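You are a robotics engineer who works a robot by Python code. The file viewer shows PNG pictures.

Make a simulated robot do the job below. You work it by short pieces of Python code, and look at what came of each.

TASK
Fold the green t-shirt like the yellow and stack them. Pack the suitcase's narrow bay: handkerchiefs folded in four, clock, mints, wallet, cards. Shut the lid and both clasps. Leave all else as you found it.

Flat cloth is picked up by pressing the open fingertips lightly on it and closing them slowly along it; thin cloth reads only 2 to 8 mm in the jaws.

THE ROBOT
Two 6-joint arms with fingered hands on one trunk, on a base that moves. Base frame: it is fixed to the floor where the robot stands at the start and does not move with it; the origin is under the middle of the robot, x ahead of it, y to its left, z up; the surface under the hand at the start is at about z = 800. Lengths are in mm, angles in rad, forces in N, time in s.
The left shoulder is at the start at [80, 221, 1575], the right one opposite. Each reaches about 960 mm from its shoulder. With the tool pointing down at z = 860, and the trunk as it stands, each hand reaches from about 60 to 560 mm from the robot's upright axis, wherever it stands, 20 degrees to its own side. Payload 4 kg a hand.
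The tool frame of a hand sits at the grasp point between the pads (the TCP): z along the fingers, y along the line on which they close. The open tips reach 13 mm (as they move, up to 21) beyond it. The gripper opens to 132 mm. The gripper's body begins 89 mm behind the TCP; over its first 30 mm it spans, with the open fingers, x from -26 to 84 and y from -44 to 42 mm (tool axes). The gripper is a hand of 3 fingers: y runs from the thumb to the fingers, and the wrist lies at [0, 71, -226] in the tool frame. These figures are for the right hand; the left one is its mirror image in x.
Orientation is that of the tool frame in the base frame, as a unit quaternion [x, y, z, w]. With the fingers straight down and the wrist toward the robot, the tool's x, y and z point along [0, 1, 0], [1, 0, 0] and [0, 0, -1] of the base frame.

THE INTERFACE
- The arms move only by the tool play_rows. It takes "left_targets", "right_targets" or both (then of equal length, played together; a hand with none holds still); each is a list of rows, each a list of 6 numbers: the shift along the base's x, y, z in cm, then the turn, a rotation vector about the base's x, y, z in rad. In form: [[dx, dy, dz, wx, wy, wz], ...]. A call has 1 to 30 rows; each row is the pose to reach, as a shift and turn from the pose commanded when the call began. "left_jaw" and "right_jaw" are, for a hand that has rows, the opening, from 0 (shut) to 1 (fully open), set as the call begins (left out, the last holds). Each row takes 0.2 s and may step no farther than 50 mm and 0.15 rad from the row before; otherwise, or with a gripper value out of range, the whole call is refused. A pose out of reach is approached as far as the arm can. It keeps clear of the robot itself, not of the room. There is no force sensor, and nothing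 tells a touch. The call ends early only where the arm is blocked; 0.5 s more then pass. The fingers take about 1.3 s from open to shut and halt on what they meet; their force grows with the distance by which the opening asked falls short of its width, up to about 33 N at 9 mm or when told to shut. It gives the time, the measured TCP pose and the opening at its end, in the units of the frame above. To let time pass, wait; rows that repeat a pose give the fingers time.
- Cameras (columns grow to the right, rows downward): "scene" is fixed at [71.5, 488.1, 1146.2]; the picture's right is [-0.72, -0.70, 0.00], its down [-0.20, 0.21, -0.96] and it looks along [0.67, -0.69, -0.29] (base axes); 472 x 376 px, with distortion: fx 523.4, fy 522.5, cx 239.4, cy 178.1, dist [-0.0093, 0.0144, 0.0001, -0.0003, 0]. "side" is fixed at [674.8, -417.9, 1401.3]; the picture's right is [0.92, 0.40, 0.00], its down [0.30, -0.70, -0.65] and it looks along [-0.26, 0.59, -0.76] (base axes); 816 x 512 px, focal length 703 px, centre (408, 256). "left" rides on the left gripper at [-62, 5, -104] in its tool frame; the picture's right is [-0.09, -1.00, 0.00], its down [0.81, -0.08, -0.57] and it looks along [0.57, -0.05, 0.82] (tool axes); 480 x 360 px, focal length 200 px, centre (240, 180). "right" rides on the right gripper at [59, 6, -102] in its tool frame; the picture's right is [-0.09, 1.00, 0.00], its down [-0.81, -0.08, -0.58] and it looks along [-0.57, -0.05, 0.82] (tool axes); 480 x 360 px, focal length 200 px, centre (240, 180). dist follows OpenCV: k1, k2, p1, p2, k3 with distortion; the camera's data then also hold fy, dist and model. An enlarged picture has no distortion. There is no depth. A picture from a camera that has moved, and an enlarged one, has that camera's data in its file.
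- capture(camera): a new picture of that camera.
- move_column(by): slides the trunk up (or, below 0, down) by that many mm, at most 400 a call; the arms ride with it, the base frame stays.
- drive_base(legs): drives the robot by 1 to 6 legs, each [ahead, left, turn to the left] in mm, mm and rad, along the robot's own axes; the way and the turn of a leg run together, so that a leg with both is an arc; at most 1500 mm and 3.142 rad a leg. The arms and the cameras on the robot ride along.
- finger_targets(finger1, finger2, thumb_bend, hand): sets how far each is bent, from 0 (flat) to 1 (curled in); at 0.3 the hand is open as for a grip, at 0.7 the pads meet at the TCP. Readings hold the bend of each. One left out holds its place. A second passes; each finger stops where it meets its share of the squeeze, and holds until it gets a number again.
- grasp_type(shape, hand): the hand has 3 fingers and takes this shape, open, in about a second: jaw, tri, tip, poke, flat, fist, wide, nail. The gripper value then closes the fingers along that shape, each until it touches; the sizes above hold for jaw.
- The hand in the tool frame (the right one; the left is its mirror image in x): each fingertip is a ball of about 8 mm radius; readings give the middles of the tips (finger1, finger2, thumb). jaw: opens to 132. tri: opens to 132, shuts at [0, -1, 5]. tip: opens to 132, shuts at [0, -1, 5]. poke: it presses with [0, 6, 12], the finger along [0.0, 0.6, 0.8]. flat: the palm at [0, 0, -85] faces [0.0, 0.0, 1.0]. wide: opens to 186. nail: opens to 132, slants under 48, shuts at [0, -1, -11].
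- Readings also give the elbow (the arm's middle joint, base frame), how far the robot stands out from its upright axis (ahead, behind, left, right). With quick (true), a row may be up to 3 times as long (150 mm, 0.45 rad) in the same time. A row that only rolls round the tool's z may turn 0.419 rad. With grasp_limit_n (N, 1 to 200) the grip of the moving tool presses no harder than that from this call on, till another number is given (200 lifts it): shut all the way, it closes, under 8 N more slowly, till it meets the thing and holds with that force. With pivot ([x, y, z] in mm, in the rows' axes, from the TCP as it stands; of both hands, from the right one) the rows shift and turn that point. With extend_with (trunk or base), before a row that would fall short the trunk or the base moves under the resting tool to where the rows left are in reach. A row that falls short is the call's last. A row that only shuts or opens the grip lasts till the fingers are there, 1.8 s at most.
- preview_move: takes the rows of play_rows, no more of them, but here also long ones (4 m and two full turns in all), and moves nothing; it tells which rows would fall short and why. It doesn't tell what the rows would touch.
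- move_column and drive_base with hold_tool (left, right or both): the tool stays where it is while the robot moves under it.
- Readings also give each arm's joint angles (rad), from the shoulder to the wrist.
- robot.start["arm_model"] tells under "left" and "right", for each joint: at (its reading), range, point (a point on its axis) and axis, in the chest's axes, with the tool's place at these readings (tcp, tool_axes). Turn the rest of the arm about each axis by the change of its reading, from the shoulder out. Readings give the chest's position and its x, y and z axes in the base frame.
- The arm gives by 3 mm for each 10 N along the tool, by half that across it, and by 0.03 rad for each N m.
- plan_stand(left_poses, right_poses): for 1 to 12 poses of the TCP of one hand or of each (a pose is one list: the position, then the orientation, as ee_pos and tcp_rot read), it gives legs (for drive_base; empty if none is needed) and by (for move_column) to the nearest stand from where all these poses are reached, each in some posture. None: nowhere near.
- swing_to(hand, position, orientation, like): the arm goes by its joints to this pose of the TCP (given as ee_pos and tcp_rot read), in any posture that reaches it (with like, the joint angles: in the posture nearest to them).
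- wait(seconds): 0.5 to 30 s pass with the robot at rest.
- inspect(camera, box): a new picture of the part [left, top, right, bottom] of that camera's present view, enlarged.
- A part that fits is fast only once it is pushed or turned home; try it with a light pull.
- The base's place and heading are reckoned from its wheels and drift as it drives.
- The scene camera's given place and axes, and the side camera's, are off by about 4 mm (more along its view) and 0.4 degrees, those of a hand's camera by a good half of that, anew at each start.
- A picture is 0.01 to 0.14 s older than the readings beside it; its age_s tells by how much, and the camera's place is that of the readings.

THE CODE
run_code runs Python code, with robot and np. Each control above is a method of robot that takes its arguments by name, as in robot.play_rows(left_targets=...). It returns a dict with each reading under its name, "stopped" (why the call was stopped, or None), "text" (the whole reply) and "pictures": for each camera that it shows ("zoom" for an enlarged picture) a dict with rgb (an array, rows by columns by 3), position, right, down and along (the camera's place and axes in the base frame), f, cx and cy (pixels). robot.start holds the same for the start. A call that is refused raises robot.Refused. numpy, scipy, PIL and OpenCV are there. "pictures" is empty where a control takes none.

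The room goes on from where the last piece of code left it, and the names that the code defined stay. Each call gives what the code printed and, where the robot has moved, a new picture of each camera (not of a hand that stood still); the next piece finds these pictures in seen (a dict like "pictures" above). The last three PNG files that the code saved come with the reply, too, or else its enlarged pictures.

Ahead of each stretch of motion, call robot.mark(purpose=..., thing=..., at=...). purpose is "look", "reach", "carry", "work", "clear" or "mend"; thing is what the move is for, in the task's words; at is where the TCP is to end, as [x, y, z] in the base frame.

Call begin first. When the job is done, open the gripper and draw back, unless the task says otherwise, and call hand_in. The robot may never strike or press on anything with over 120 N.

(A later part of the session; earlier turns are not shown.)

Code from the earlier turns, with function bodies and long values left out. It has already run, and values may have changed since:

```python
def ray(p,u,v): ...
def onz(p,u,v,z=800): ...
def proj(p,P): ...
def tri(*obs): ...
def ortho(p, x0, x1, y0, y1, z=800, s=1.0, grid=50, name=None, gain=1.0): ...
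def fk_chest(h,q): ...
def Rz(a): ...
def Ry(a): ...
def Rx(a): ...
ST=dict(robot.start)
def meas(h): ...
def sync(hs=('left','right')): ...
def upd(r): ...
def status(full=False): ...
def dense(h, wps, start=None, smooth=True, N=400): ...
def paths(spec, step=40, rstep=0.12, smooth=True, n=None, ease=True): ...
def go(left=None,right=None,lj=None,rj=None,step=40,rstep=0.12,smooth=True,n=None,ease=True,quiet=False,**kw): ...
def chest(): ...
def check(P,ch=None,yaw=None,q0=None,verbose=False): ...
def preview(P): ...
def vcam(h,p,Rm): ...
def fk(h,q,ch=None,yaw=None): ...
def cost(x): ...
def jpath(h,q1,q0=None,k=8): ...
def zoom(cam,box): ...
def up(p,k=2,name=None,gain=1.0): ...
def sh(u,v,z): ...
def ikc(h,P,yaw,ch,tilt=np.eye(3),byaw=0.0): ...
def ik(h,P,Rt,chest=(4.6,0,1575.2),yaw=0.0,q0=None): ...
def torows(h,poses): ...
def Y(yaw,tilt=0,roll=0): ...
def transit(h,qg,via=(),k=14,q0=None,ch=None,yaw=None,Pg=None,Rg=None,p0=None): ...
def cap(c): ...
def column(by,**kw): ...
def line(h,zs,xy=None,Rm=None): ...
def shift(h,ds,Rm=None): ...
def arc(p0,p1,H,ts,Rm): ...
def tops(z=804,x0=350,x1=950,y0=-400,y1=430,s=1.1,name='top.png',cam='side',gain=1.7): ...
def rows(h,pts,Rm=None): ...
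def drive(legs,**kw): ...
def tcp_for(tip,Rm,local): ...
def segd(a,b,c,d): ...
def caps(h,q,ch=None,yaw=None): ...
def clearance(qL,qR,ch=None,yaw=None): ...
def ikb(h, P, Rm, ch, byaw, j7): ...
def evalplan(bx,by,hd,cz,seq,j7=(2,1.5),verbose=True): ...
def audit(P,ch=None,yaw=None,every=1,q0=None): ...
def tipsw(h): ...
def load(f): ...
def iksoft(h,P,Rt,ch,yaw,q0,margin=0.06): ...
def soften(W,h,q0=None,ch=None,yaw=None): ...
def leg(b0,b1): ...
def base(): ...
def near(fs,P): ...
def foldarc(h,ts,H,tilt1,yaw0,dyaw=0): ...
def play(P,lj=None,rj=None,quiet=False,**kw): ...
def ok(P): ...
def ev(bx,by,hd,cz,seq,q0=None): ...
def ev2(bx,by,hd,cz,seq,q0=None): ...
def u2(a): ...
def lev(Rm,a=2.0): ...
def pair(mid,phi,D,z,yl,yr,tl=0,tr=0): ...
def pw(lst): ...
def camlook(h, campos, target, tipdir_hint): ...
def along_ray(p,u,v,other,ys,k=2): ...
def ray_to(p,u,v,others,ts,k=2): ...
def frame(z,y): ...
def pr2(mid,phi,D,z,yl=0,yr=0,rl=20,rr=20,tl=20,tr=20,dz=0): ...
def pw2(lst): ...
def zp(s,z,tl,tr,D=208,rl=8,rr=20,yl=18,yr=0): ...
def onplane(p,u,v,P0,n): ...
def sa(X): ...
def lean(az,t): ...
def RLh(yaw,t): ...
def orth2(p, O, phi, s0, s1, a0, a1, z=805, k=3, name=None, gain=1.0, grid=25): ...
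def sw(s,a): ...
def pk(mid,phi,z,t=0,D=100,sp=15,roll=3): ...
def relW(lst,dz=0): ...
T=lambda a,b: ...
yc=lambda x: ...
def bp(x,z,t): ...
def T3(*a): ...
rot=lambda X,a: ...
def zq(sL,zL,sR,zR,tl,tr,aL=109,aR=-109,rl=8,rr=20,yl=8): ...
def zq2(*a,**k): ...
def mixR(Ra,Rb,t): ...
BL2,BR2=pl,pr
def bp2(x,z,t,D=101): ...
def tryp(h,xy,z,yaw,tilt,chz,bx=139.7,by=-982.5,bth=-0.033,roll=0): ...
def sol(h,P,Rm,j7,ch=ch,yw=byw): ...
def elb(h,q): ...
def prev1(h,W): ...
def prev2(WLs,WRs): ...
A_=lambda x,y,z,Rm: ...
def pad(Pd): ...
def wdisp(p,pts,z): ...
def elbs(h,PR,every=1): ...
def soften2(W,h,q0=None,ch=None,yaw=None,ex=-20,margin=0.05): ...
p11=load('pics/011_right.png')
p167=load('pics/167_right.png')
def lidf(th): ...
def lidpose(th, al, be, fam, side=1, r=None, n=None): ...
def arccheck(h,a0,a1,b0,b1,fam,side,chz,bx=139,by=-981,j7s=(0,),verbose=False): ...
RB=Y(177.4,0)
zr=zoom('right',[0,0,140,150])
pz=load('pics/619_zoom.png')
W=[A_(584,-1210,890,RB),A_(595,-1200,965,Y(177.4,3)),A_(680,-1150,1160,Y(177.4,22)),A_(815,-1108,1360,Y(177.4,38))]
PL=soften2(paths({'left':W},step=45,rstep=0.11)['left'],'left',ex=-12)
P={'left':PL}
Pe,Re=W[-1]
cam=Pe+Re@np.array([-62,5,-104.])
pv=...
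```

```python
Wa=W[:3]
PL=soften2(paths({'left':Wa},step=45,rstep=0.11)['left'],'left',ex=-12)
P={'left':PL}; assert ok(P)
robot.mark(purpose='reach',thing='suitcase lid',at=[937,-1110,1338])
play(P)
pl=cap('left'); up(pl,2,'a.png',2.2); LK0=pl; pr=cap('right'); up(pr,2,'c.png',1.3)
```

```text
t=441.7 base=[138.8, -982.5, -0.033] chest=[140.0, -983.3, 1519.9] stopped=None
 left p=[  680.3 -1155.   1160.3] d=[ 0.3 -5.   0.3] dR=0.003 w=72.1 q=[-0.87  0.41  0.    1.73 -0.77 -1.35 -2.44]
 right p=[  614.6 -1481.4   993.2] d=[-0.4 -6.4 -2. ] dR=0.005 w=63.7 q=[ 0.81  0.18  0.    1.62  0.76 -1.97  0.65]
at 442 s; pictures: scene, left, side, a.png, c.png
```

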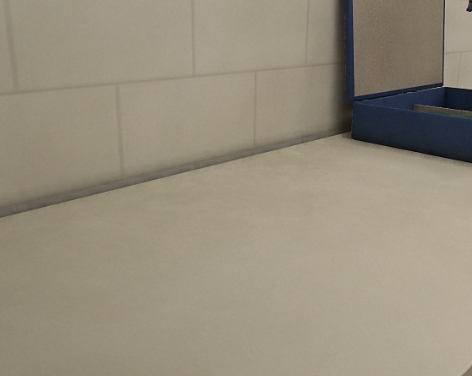

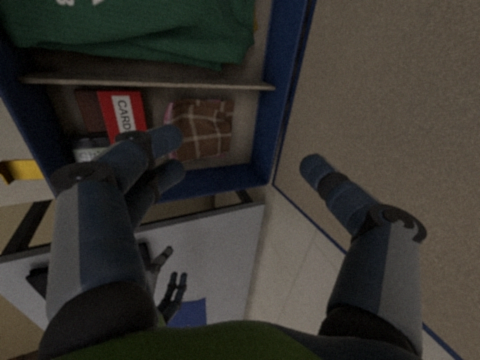

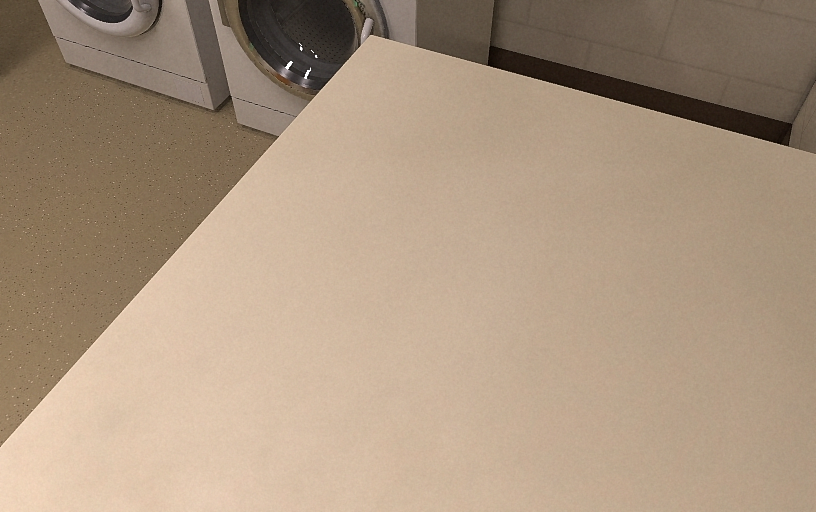

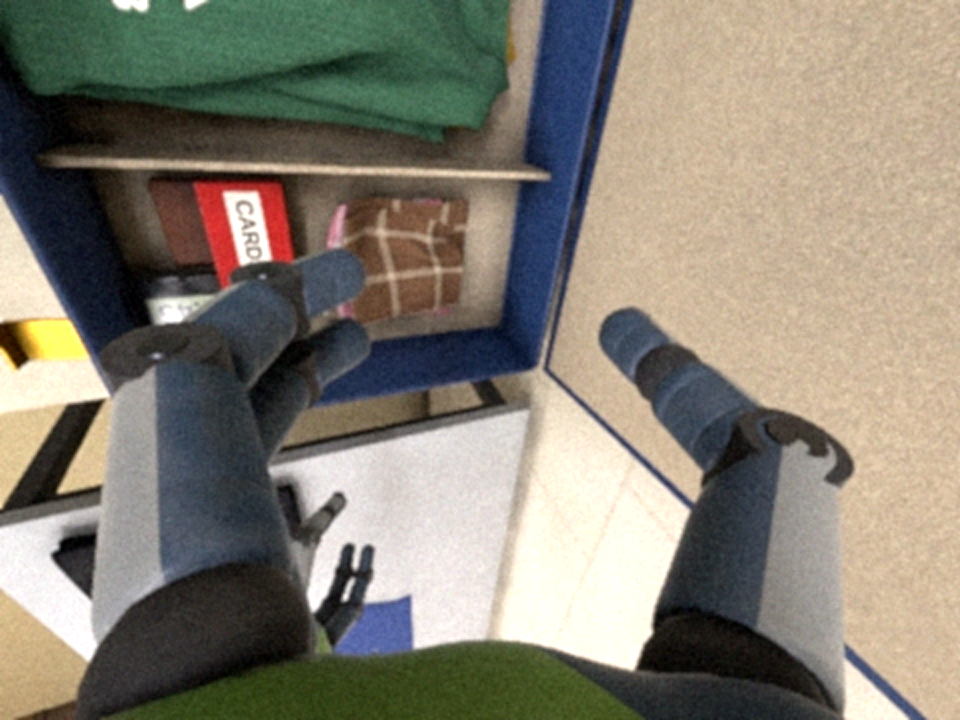

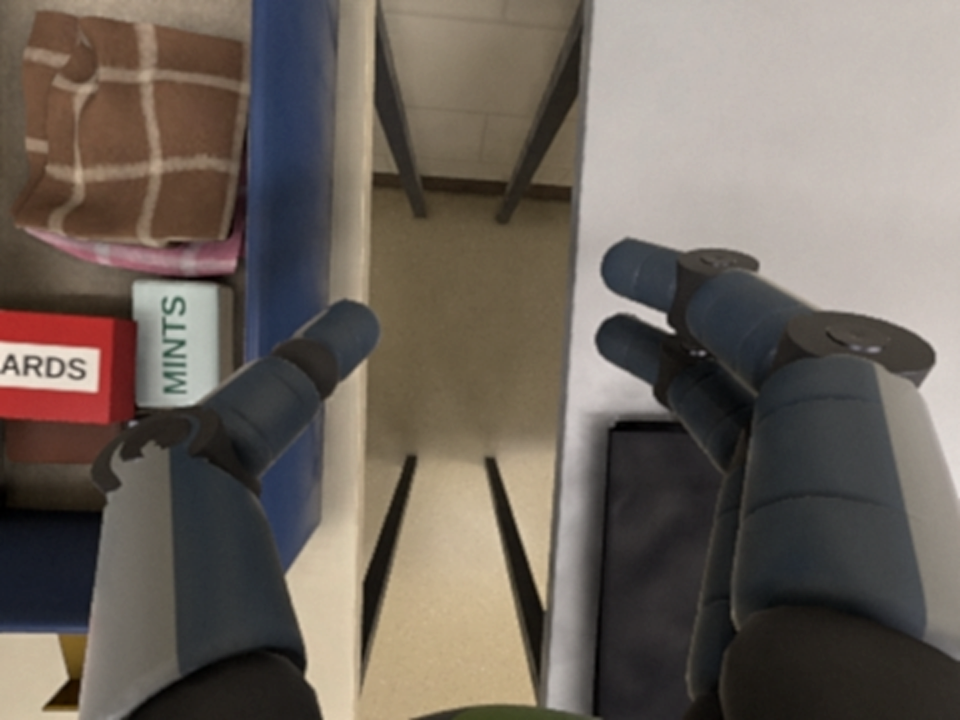

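```python
PL=soften2(paths({'left':W[3:]},step=45,rstep=0.11)['left'],'left',ex=-12)
P={'left':PL}; assert ok(P)
play(P,lj=0.22)
pl=cap('left'); up(pl,2,'a.png',1.8); LK1=pl
zt1=zoom('left',[270,60,390,180]); up(zt1,2,'b.png',1.8)
```

```text
t=443.7 base=[138.8, -982.5, -0.033] chest=[140.6, -983.4, 1519.9] stopped=None
 left p=[  815.5 -1113.4  1360.2] d=[ 0.5 -5.4  0.2] dR=0.001 w=29.4 q=[-0.69  0.71  0.    1.73 -0.72 -1.23 -2.72]
 right p=[  614.5 -1481.4   993.2] d=[-0.5 -6.4 -2. ] dR=0.005 w=63.7 q=[ 0.81  0.18  0.    1.62  0.76 -1.97  0.65]
at 444 s; pictures: scene, left, side, a.png, b.png
```

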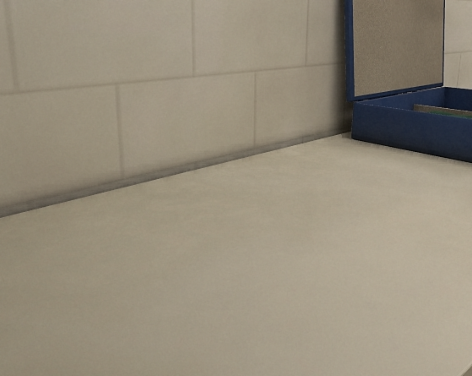

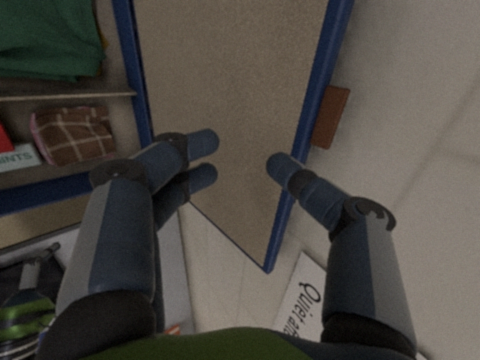

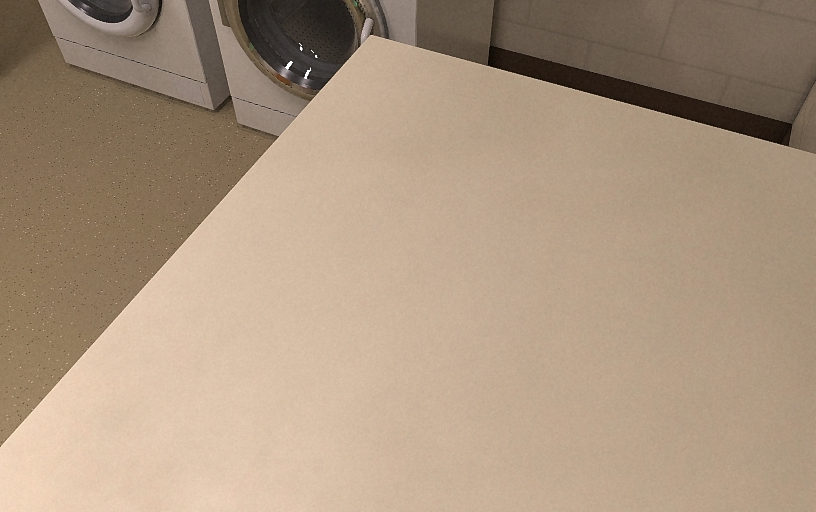

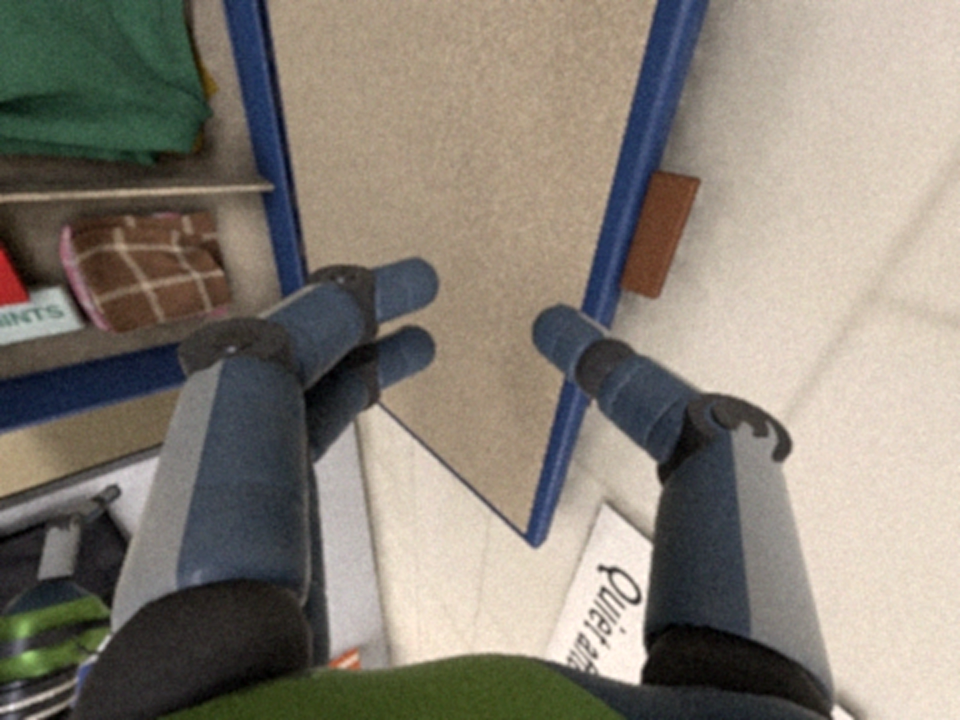

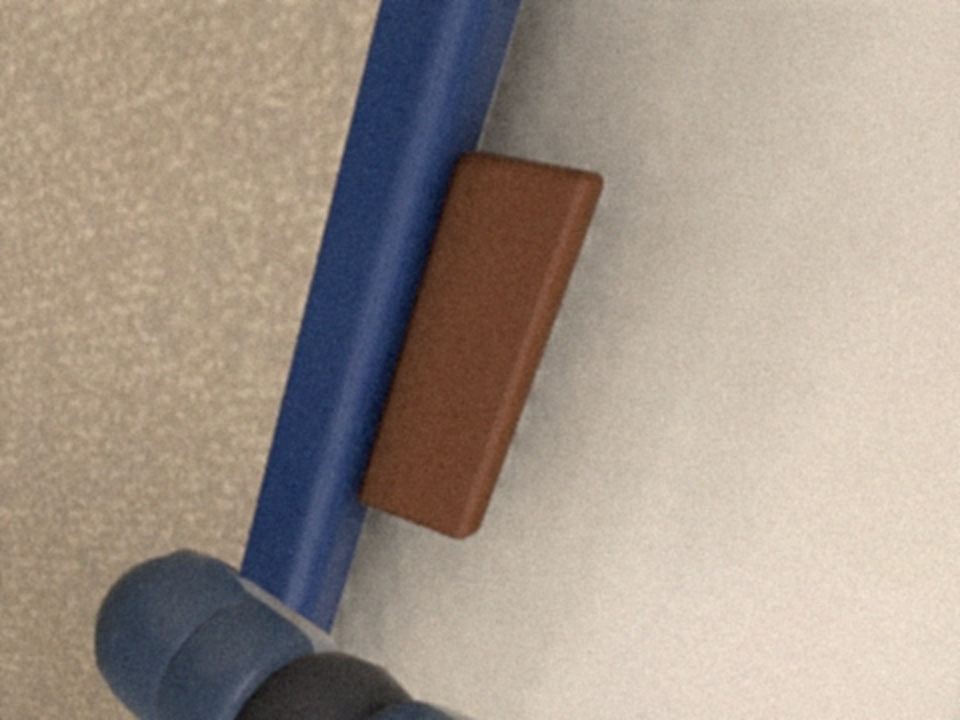

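```python
print('tab top L',T3((zt1,590,178),(p167,743,121)),'top R',T3((zt1,465,538),(p167,731,204)))
print('tab base L',T3((zt1,462,158),(p167,712,125)),'base R',T3((zt1,361,499),(p167,701,206)))
print('lid corner',T3((LK1,534,547),(p11,703,458)))
print('sign corner',T3((LK1,606,503),(p11,640,487)))
print('lid hinge corner',T3((LK0,547,372),(BL2,850,296)),T3((LK0,547,372),(load('pics/608_left.png'),566,462)))
print('rim far right',T3((LK0,538,366),(BL2,838,290)))
psc=cap('scene'); zs=zoom('scene',[330,70,410,134]); up(zs,2,'a.png',1.8)
```

```text
tab top L (array([  945. , -1082. ,  1348.6]), [0.4, 0.4]) top R (array([  943.4, -1141.3,  1348.7]), [1.0, 1.0])
tab base L (array([  943.3, -1082.1,  1328.5]), [0.1, 0.1]) base R (array([  943.2, -1141.8,  1327. ]), [0.5, 0.5])
lid corner (array([  923.7, -1391. ,  1322.9]), [1.4, 1.4])
sign corner (array([  728. , -1126.1,  1379.3]), [79.6, 79.6])
lid hinge corner (array([  887.7, -1396.3,   907. ]), [2.1, 2.1]) (array([  881.8, -1392. ,   913.2]), [2.2, 2.2])
rim far right (array([  873.2, -1385. ,   907. ]), [0.7, 0.7])
at 444 s; pictures: a.png
```

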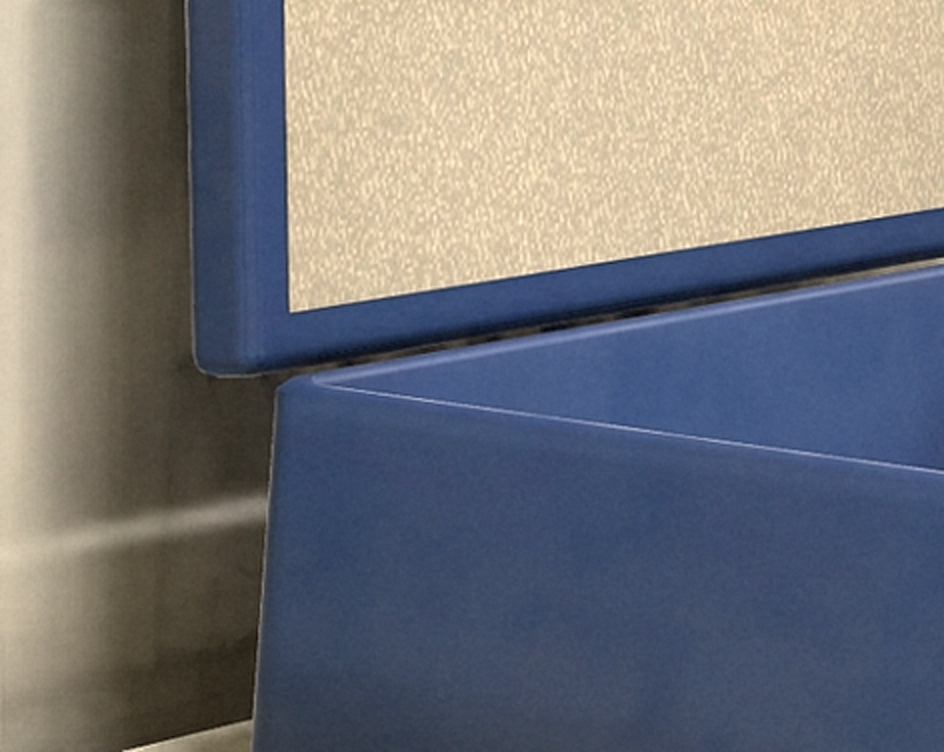

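```python
print('tile junction',T3((LK1,872,298),(p167,853,150)))
print('u letter',T3((LK1,606,617),(p11,722,491)))
print('baseboard foot',np.round(onz(pr,470/2,199/2,0)))
print('neighbour table back corner',np.round(onz(LK0,530/2,411/2,800)), np.round(onz(BL2,781/2,361/2,800)))
# wall plane from the sign's left edge seen in two pictures
for X in (980,990,1000,1010):
    n=np.array([1,-0.03,0]); P0=np.array([X,-1110,1300.])
    print(X,np.round(onplane(LK1,606/2,503/2,P0,n)),np.round(onplane(LK1,650/2,540/2,P0,n)),'|',np.round(onplane(p167,730/2,378/2,P0,n)),np.round(onplane(p167,950/2,401/2,P0,n)),'|',np.round(onplane(p11,640/2,487/2,P0,n)))
```

```text
tile junction (array([  968.8, -1115.2,  1423.4]), [0.2, 0.2])
u letter (array([  952.5, -1427.7,  1390.9]), [6.1, 6.1])
baseboard foot [  950. -1519.     0.]
neighbour table back corner [  944. -1576.   800.] [  939. -1568.   800.]
980 [  973. -1339.  1350.] [  973. -1338.  1392.] | [  973. -1341.  1375.] [  973. -1340.  1547.] | [  961. -1742.  1352.]
990 [  983. -1352.  1346.] [  983. -1351.  1390.] | [  983. -1348.  1376.] [  983. -1347.  1552.] | [  970. -1761.  1352.]
1000 [  992. -1364.  1342.] [  992. -1363.  1388.] | [  993. -1356.  1377.] [  993. -1354.  1557.] | [  980. -1780.  1353.]
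1010 [ 1002. -1376.  1338.] [ 1002. -1375.  1386.] | [ 1002. -1363.  1378.] [ 1002. -1361.  1562.] | [  989. -1799.  1354.]
at 444 s; pictures: none, as the robot has not moved
```

```python
zw1=zoom('left',[380,90,480,210]); zs1=zoom('left',[240,230,340,330])
PL=paths({'left':[A_(860,-1107,1385,Y(177.4,38)),A_(900,-1107,1392,Y(177.4,38))]},step=25,rstep=0.11)['left']
P={'left':PL}; assert ok(P); play(P)
pl=cap('left'); up(pl,2,'a.png',1.8); LK2=pl
up(zw1,2,'b.png',1.6)
```

```text
t=445.4 base=[138.8, -982.5, -0.033] chest=[141.0, -983.4, 1519.9] stopped=None
 left p=[  900.3 -1112.5  1392.3] d=[ 0.3 -5.5  0.3] dR=0.001 w=29.4 q=[-0.59  0.9   0.    1.44 -0.65 -1.12 -2.71]
 right p=[  614.5 -1481.4   993.3] d=[-0.5 -6.4 -1.9] dR=0.005 w=63.7 q=[ 0.82  0.18  0.    1.62  0.76 -1.97  0.65]
at 445 s; pictures: scene, left, side, a.png, b.png
```

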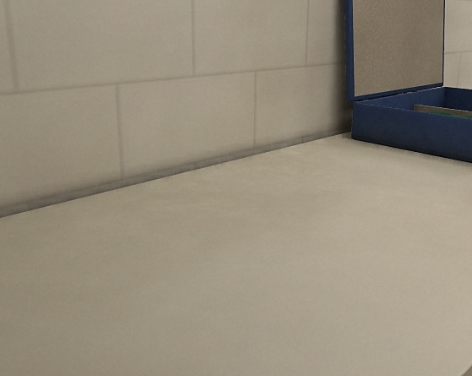

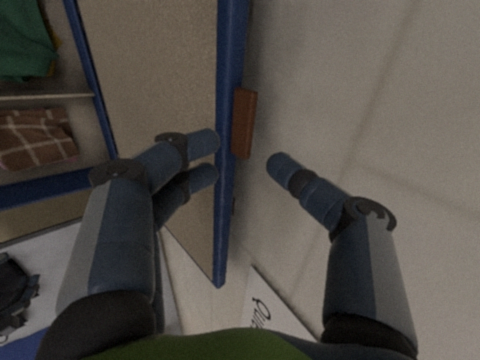

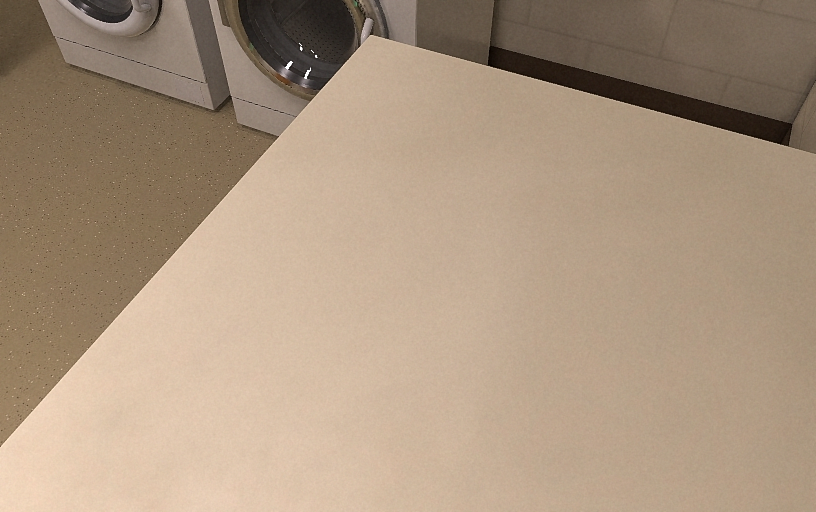

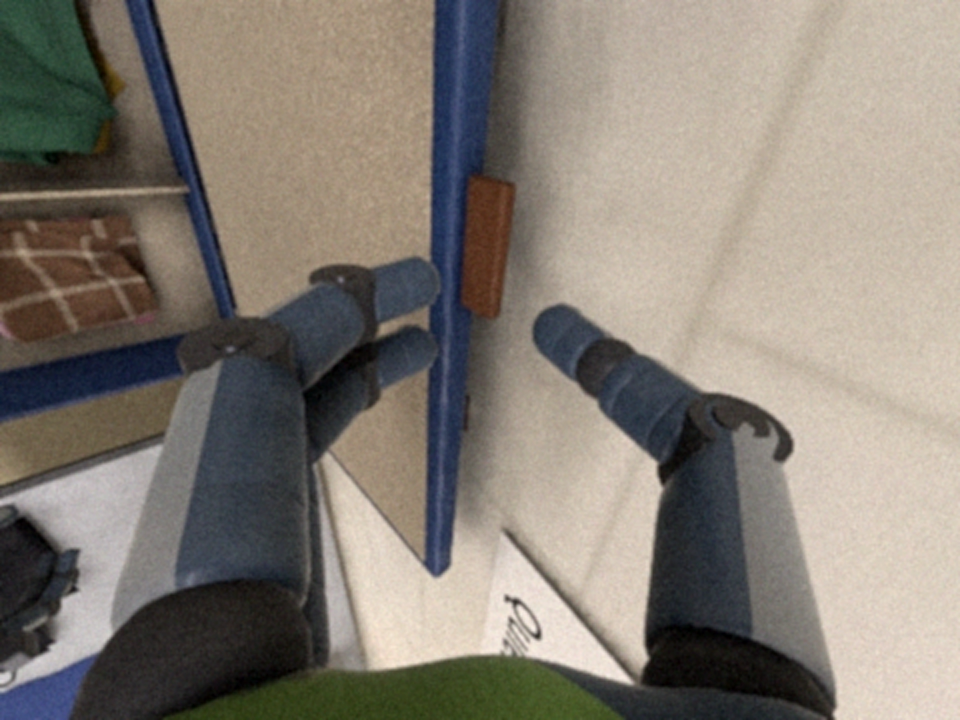

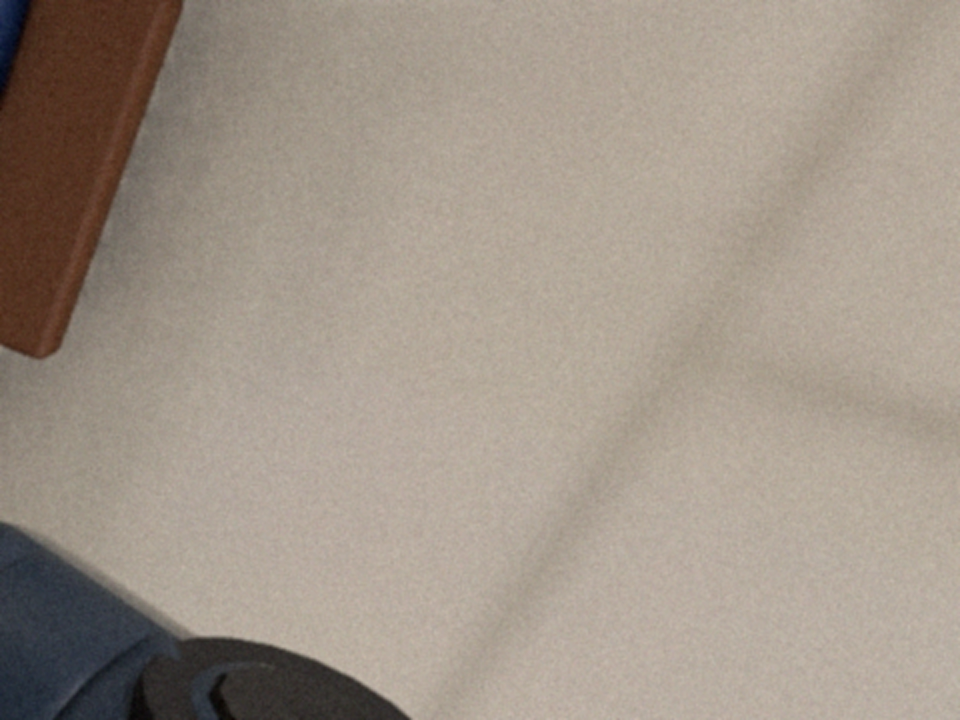

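```python
zt2=zoom('left',[195,70,295,175]); up(zt2,2,'a.png',2.0)
print('tile',T3((zw1,688,358),(LK2,700,327)),T3((LK1,872,298),(LK2,700,327)))
print('sign corner',T3((LK1,606,503),(LK2,503,531)))
print('lid corner',T3((LK1,534,547),(LK2,436,577)))
for X in (965,970,975,980):
    n=np.array([1,-0.03,0]); P0=np.array([X,-1110,1300.])
    print(X,[np.round(onplane(p,u/2,v/2,P0,n)).tolist() for p,u,v in [(zw1,900,10),(zw1,450,700),(LK2,835,0),(LK2,595,555)]],[np.round(onplane(p,u/2,v/2,P0,n)).tolist() for p,u,v in [(zw1,950,425),(LK2,950,450)]])
print(tipsw('left'))
```

```text
tile (array([  981.4, -1120. ,  1422.2]), [0.6, 0.6]) (array([  978.5, -1118.5,  1423. ]), [0.8, 0.8])
sign corner (array([  967.2, -1331.5,  1352.1]), [0.0, 0.0])
lid corner (array([  923.9, -1395. ,  1322.9]), [0.6, 0.6])
965 [[966.0, -1071.0, 1421.0], [963.0, -1176.0, 1422.0], [967.0, -1031.0, 1427.0], [961.0, -1253.0, 1425.0]] [[965.0, -1113.0, 1448.0], [965.0, -1115.0, 1491.0]]
970 [[971.0, -1072.0, 1421.0], [968.0, -1179.0, 1422.0], [972.0, -1030.0, 1425.0], [965.0, -1260.0, 1423.0]] [[970.0, -1114.0, 1448.0], [970.0, -1118.0, 1491.0]]
975 [[976.0, -1073.0, 1421.0], [973.0, -1182.0, 1421.0], [977.0, -1030.0, 1423.0], [970.0, -1268.0, 1422.0]] [[975.0, -1116.0, 1448.0], [975.0, -1120.0, 1492.0]]
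980 [[981.0, -1073.0, 1420.0], [978.0, -1185.0, 1421.0], [982.0, -1029.0, 1422.0], [975.0, -1276.0, 1420.0]] [[980.0, -1117.0, 1449.0], [980.0, -1123.0, 1493.0]]
[[  886.77 -1100.78  1373.74]
 [  885.18 -1123.23  1373.28]
 [  922.14 -1113.72  1403.76]]
at 445 s; pictures: a.png
```

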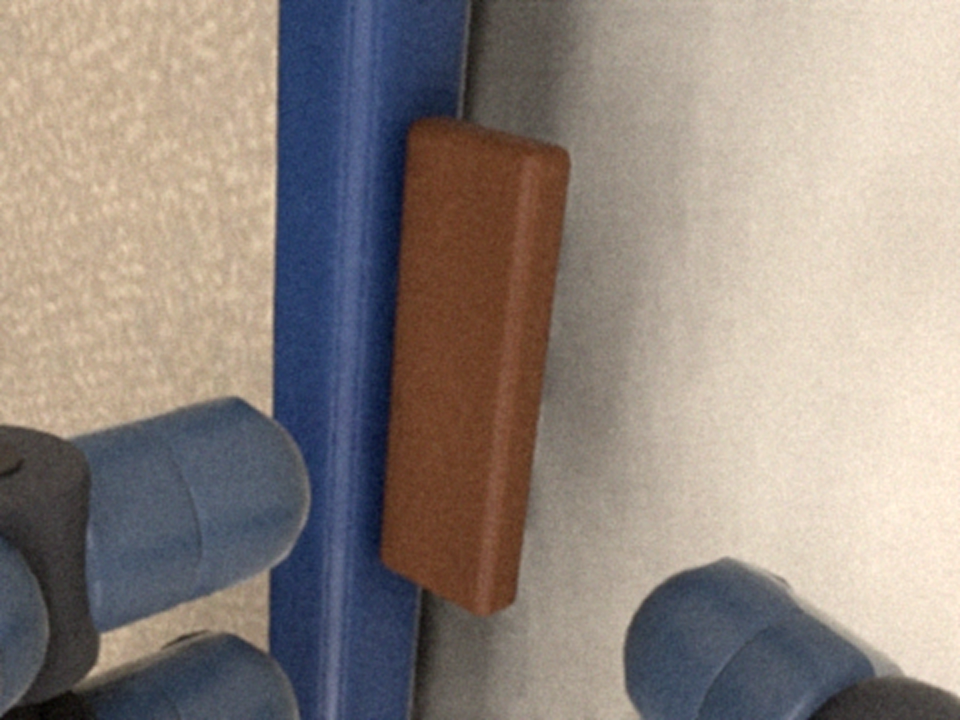

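```python
for nm,a,b in [('base R',(361,499),(382,561)),('top R inner',(462,538),(483,615)),('top R outer',(480,532),(514,602)),('top L outer',(602,178),(569,152)),('base L',(461,160),(409,128))]:
    print(nm,T3((zt1,*a),(zt2,*b)))
# lines along the lid edge: intersect with the plane y=-1112
n=np.array([0.045,1,0]); P0=np.array([945,-1112,1330.])
def edge(p,a,b):
    o,d1=ray(p,a[0]/2,a[1]/2); _,d2=ray(p,b[0]/2,b[1]/2); nn=np.cross(d1,d2); return nn/np.linalg.norm(nn),o
def meet(e1,e2):
    A=np.array([e1[0],e2[0],n]); b=np.array([e1[0]@e1[1],e2[0]@e2[1],n@P0]); return np.round(np.linalg.solve(A,b),1)
print('lining edge',meet(edge(zt1,(380,0),(242,565)),edge(zt2,(279,0),(268,650))))
print('lid outer silhouette',meet(edge(zt1,(519,0),(331,628)),edge(zt2,(470,0),(414,715))))
print('tab outer silhouette',meet(edge(zt1,(602,182),(481,528)),edge(zt2,(569,160),(515,598))))
print('tab base',meet(edge(zt1,(458,170),(362,495)),edge(zt2,(408,135),(382,558))))
# thumb outline in the tool frame (plane x=0)
Pm,Rm_=meas('left')
for nm,u,v in [('tip inner',532,328),('tip top',556,305),('joint1 out',633,348),('knuckle out',792,440),('knuckle top',730,395),('link out',690,385)]:
    X=onplane(LK2,u/2,v/2,Pm+Rm_@np.array([-4,0,0]),Rm_[:,0]); print(nm,np.round(Rm_.T@(X-Pm)))
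```

```text
base R (array([  939.5, -1139.6,  1329.2]), [0.0, 0.0])
top R inner (array([  942.6, -1140.2,  1348.4]), [0.1, 0.1])
top R outer (array([  948.1, -1140.2,  1348.5]), [0.2, 0.2])
top L outer (array([  951.6, -1082.4,  1347.3]), [0.0, 0.0])
base L (array([  942. , -1082.3,  1329.1]), [0.0, 0.0])
lining edge [  931.9 -1111.4  1313.4]
lid outer silhouette [  953.1 -1112.4  1323.8]
tab outer silhouette [  949.7 -1112.2  1348. ]
tab base [  940.7 -1111.8  1329.1]
tip inner [ -4. -15.   1.]
tip top [ -4. -25.  18.]
joint1 out [ -4. -44.  -6.]
knuckle out [ -4. -70. -40.]
knuckle top [ -4. -63. -25.]
link out [ -4. -54. -22.]
at 445 s; pictures: none, as the robot has not moved
```

```python
OFL=np.array([-0.3,5.5,-0.3])
Rt=Y(177.4,37)
def at_tool(X,Rm,v): return (np.array(X,float)-Rm@np.array(v,float)+OFL,Rm)
th_t=[0,-28.5,4]
W=[at_tool((953,-1111.5,1390),Rt,th_t),at_tool((962.5,-1111.5,1366),Rt,th_t),at_tool((962.5,-1111.5,1341),Rt,th_t)]
P=paths({'left':W},step=12,rstep=0.1); print(len(P['left'])); assert ok(P)
play(P,lj=0.30); print(tipsw('left'))
pl=cap('left'); up(pl,2,'a.png',2.0); LK3=pl
zt3=zoom('left',[170,100,330,220]); up(zt3,2,'b.png',2.2)
```

```text
8
t=448.2 base=[138.8, -982.5, -0.033] chest=[141.2, -983.3, 1519.9] stopped=None
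 left p=[  937.2 -1109.5  1327.3] d=[ 0.1 -4.8  0.5] dR=0.002 w=39.2 q=[-0.55  0.88  0.    1.28 -0.68 -0.96 -2.6 ]
 right p=[  614.7 -1481.4   993.2] d=[-0.3 -6.4 -2. ] dR=0.005 w=63.7 q=[ 0.82  0.18  0.    1.62  0.76 -1.97  0.65]
[[  919.87 -1096.31  1306.4 ]
 [  917.76 -1119.75  1306.44]
 [  962.84 -1111.1   1341.57]]
at 448 s; pictures: scene, left, side, a.png, b.png
```

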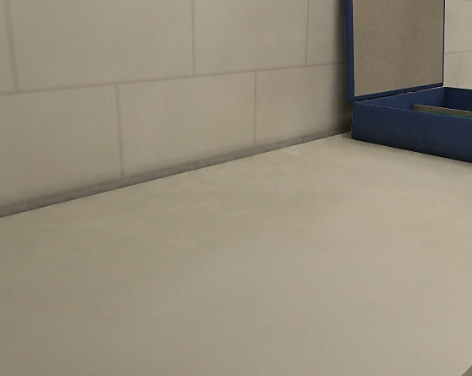

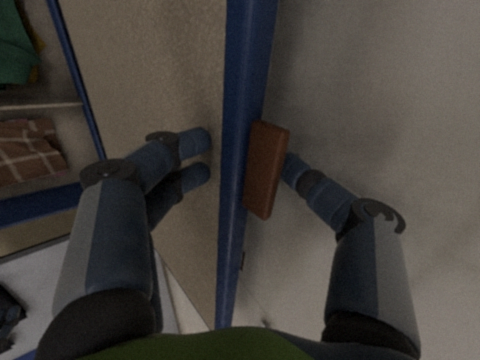

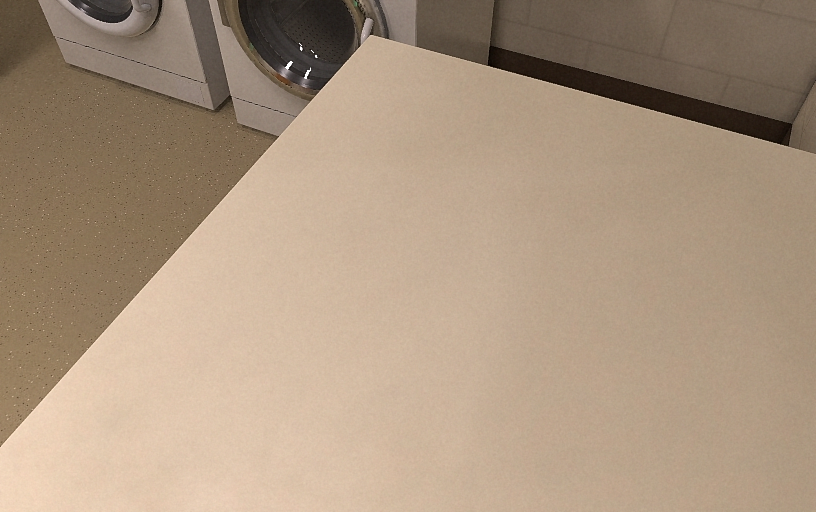

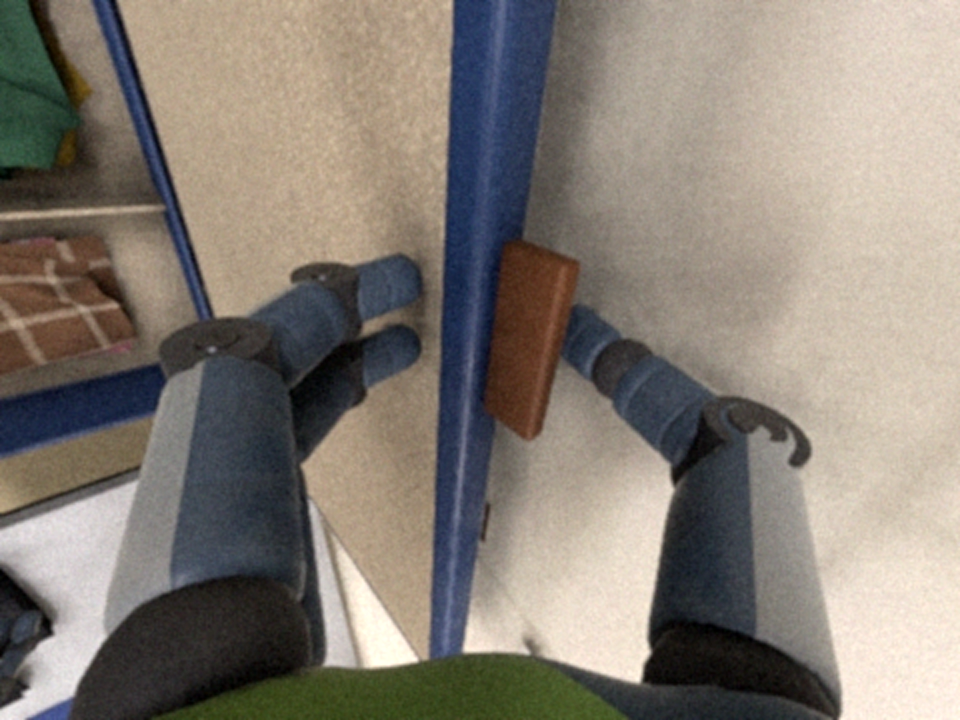

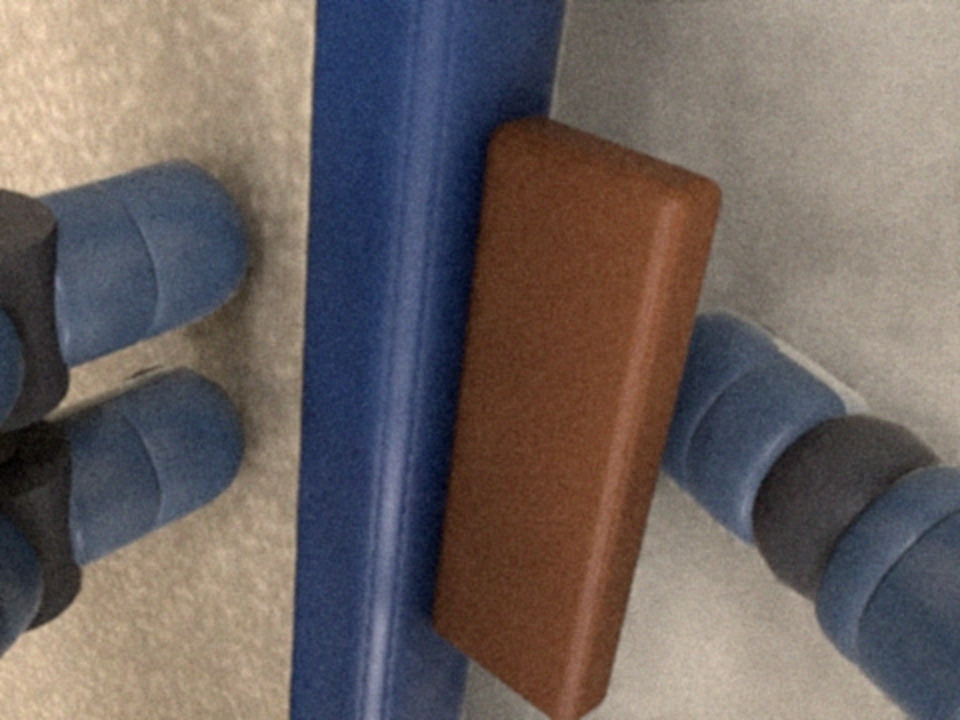

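```python
for nm,a,b in [('base R',(361,499),(433,622)),('top L outer',(602,178),(722,190)),('base L',(461,160),(490,138))]:
    print(nm,T3((zt1,*a),(zt3,*b)))
LH=np.array([890,-1109,911.]); T0=np.array([946,-1111.5,1341.]); TH0=95.5
er,en,ey=lidf(TH0); rT=(T0-LH)@er; nT=(T0-LH)@en; print(rT,nT,(T0-LH)@ey)
def lp(th,al,v=(0,0,4.5),dr=0,dn=0):
    X,Rm=lidpose(th,al,0,-1,-1,r=rT+dr,n=nT+dn); return at_tool(X,Rm,v)
W2=[lp(94.9,-40,th_t,dn=12),lp(93.3,-26,th_t,dn=12),lp(91,-4,th_t,dn=12)]
P2=paths({'left':W2},step=10,rstep=0.085)
print(len(P2['left']),ok(P2)); elbs('left',P2['left'],2)
ths=np.linspace(86,0,24)
W3=[lp(th,np.interp(th,[0,30,89],[14,6,-3])) for th in ths]
c,yw=chest(); q=np.array(ST['left_joint angles'])
for w in P2['left']: q,e=ik('left',*w,c,yw,q)
qR=np.array(ST['right_joint angles'])
for th,w in zip(ths,W3):
    q,e=ik('left',*w,c,yw,q)
    low=min(min(a[2],b[2])-r_ for n_,a,b,r_ in caps('left',q,c,yw) if n_!='tip')
    print(round(th),np.round(w[0]),np.round(q,2),round(e),elb('left',q),round(low),clearance(q,qR,c,yw))
print(prev1('left',P2['left'][1::2]+W3))
```

```text
base R (array([  940.4, -1139.8,  1328.3]), [0.4, 0.4])
top L outer (array([  951.8, -1082.5,  1347.4]), [0.2, 0.2])
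base L (array([  941.8, -1082.2,  1329.2]), [0.1, 0.1])
433.3930717386217 14.584016198350616 0.04290091076142499
9 True
1 [  931. -1105.  1327.] [-0.54  0.87  0.    1.29 -0.64 -0.98 -2.62] [ 343.   61. -211.] 0
3 [  919. -1105.  1331.] [-0.53  0.93  0.    1.26 -0.53 -1.12 -2.68] [ 355.   57. -193.] 0
5 [  909. -1104.  1337.] [-0.52  1.02  0.    1.17 -0.45 -1.26 -2.72] [ 371.   53. -162.] 0
7 [  901. -1104.  1342.] [-0.5   1.12  0.    1.03 -0.37 -1.37 -2.73] [ 387.   51. -126.] 0
9 [  895. -1104.  1346.] [-0.49  1.21  0.    0.89 -0.32 -1.42 -2.74] [398.  51. -95.] 0
86 [  874. -1103.  1349.] [-0.51  1.1   0.    1.12 -0.35 -1.48 -2.75] 0 [ 383.   49. -134.] 1324 (267, 'upper-upper')
82 [  845. -1101.  1347.] [-0.54  1.    0.    1.32 -0.39 -1.53 -2.76] 0 [ 364.   48. -170.] 1288 (263, 'upper-upper')
79 [  817. -1100.  1343.] [-0.58  0.91  0.    1.49 -0.44 -1.56 -2.77] 0 [ 343.   47. -200.] 1258 (257, 'upper-upper')
75 [  789. -1099.  1337.] [-0.61  0.82  0.    1.64 -0.49 -1.57 -2.78] 0 [ 321.   48. -228.] 1230 (249, 'upper-upper')
71 [  761. -1098.  1330.] [-0.66  0.73  0.    1.77 -0.54 -1.57 -2.77] 0 [ 297.   51. -253.] 1205 (241, 'upper-upper')
67 [  734. -1096.  1320.] [-0.7   0.65  0.    1.88 -0.6  -1.56 -2.77] 0 [ 272.   55. -276.] 1182 (229, 'fore-upper')
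64 [  708. -1095.  1309.] [-0.75  0.56  0.    1.98 -0.66 -1.53 -2.75] 0 [ 245.   63. -297.] 1161 (211, 'fore-upper')
60 [  683. -1094.  1297.] [-0.81  0.47  0.    2.06 -0.73 -1.49 -2.71] 0 [ 217.   74. -317.] 1141 (186, 'wrist-upper')
56 [  658. -1093.  1282.] [-0.87  0.38  0.    2.12 -0.8  -1.44 -2.67] 0 [ 188.   89. -334.] 1124 (155, 'wrist-upper')
52 [  634. -1092.  1266.] [-0.93  0.28  0.    2.17 -0.89 -1.39 -2.6 ] 0 [ 161.  108. -349.] 1109 (128, 'wrist-upper')
49 [  612. -1091.  1249.] [-0.99  0.19  0.    2.19 -0.99 -1.34 -2.52] 0 [ 136.  130. -360.] 1098 (104, 'wrist-upper')
45 [  590. -1090.  1230.] [-1.06  0.1   0.    2.2  -1.09 -1.3  -2.41] 0 [ 114.  154. -369.] 1089 (86, 'wrist-upper')
41 [  570. -1089.  1210.] [-1.13  0.02  0.    2.19 -1.21 -1.27 -2.29] 0 [  96.  179. -374.] 1084 (73, 'wrist-upper')
37 [  551. -1088.  1188.] [-1.19 -0.05  0.    2.16 -1.32 -1.26 -2.16] 0 [  84.  202. -376.] 1082 (66, 'wrist-upper')
34 [  534. -1087.  1166.] [-1.26 -0.1   0.    2.11 -1.44 -1.27 -2.02] 0 [  76.  222. -377.] 1081 (65, 'wrist-upper')
30 [  518. -1087.  1142.] [-1.32 -0.15  0.    2.04 -1.55 -1.3  -1.89] 0 [  72.  237. -376.] 1082 (69, 'wrist-upper')
26 [  504. -1086.  1117.] [-1.37 -0.17  0.    1.96 -1.64 -1.34 -1.77] 0 [  71.  247. -376.] 1082 (73, 'wrist-upper')
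22 [  491. -1085.  1092.] [-1.42 -0.19  0.    1.87 -1.72 -1.39 -1.66] 0 [  72.  253. -375.] 1066 (80, 'wrist-upper')
19 [  480. -1085.  1066.] [-1.46 -0.19  0.    1.76 -1.78 -1.45 -1.55] 0 [  73.  253. -375.] 1031 (89, 'wrist-upper')
15 [  471. -1084.  1039.] [-1.5  -0.17  0.    1.63 -1.84 -1.52 -1.44] 0 [  75.  248. -376.] 994 (100, 'wrist-upper')
11 [  464. -1084.  1011.] [-1.53 -0.14  0.    1.49 -1.88 -1.59 -1.34] 0 [  76.  237. -376.] 955 (117, 'wrist-upper')
7 [  458. -1084.   983.] [-1.55 -0.1   0.    1.33 -1.92 -1.66 -1.23] 0 [  76.  222. -377.] 917 (139, 'wrist-upper')
4 [  454. -1084.   955.] [-1.56 -0.04  0.    1.13 -1.94 -1.73 -1.12] 0 [  77.  198. -376.] 878 (158, 'neck-upper')
0 [  452. -1084.   926.] [-1.57  0.05  0.    0.88 -1.95 -1.82 -0.97] 0 [  77.  164. -372.] 840 (180, 'neck-upper')
OK
at 448 s; pictures: scene, side
```

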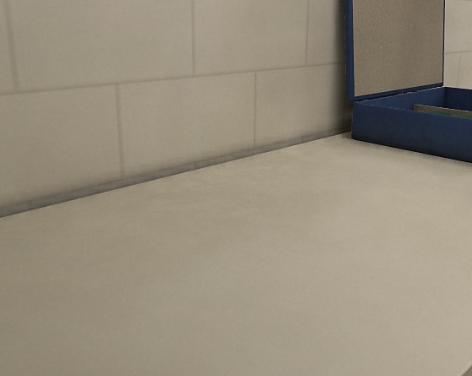

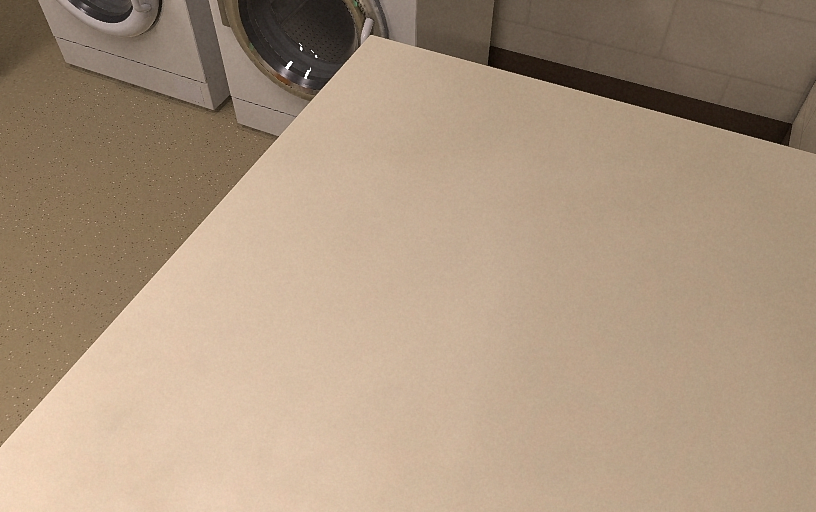

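```python
robot.mark(purpose='work',thing='suitcase lid',at=[452,-1089,926])
play(P2); print(tipsw('left'))
pl=cap('left'); up(pl,2,'a.png',2.0)
zt4=zoom('left',[170,100,330,220]); up(zt4,2,'b.png',2.2)
```

```text
t=450.6 base=[138.8, -982.5, -0.033] chest=[141.5, -983.3, 1519.9] stopped=None
 left p=[  895.  -1108.4  1346.3] d=[-0.2 -4.7  0.2] dR=0.006 w=38.5 q=[-0.5   1.21  0.    0.92 -0.33 -1.44 -2.73]
 right p=[  614.6 -1481.3   993.2] d=[-0.4 -6.3 -2. ] dR=0.005 w=63.7 q=[ 0.82  0.18  0.    1.63  0.76 -1.97  0.65]
[[  868.9  -1095.34  1338.58]
 [  867.26 -1118.79  1339.92]
 [  924.24 -1109.91  1343.81]]
at 451 s; pictures: scene, left, side, a.png, b.png
```

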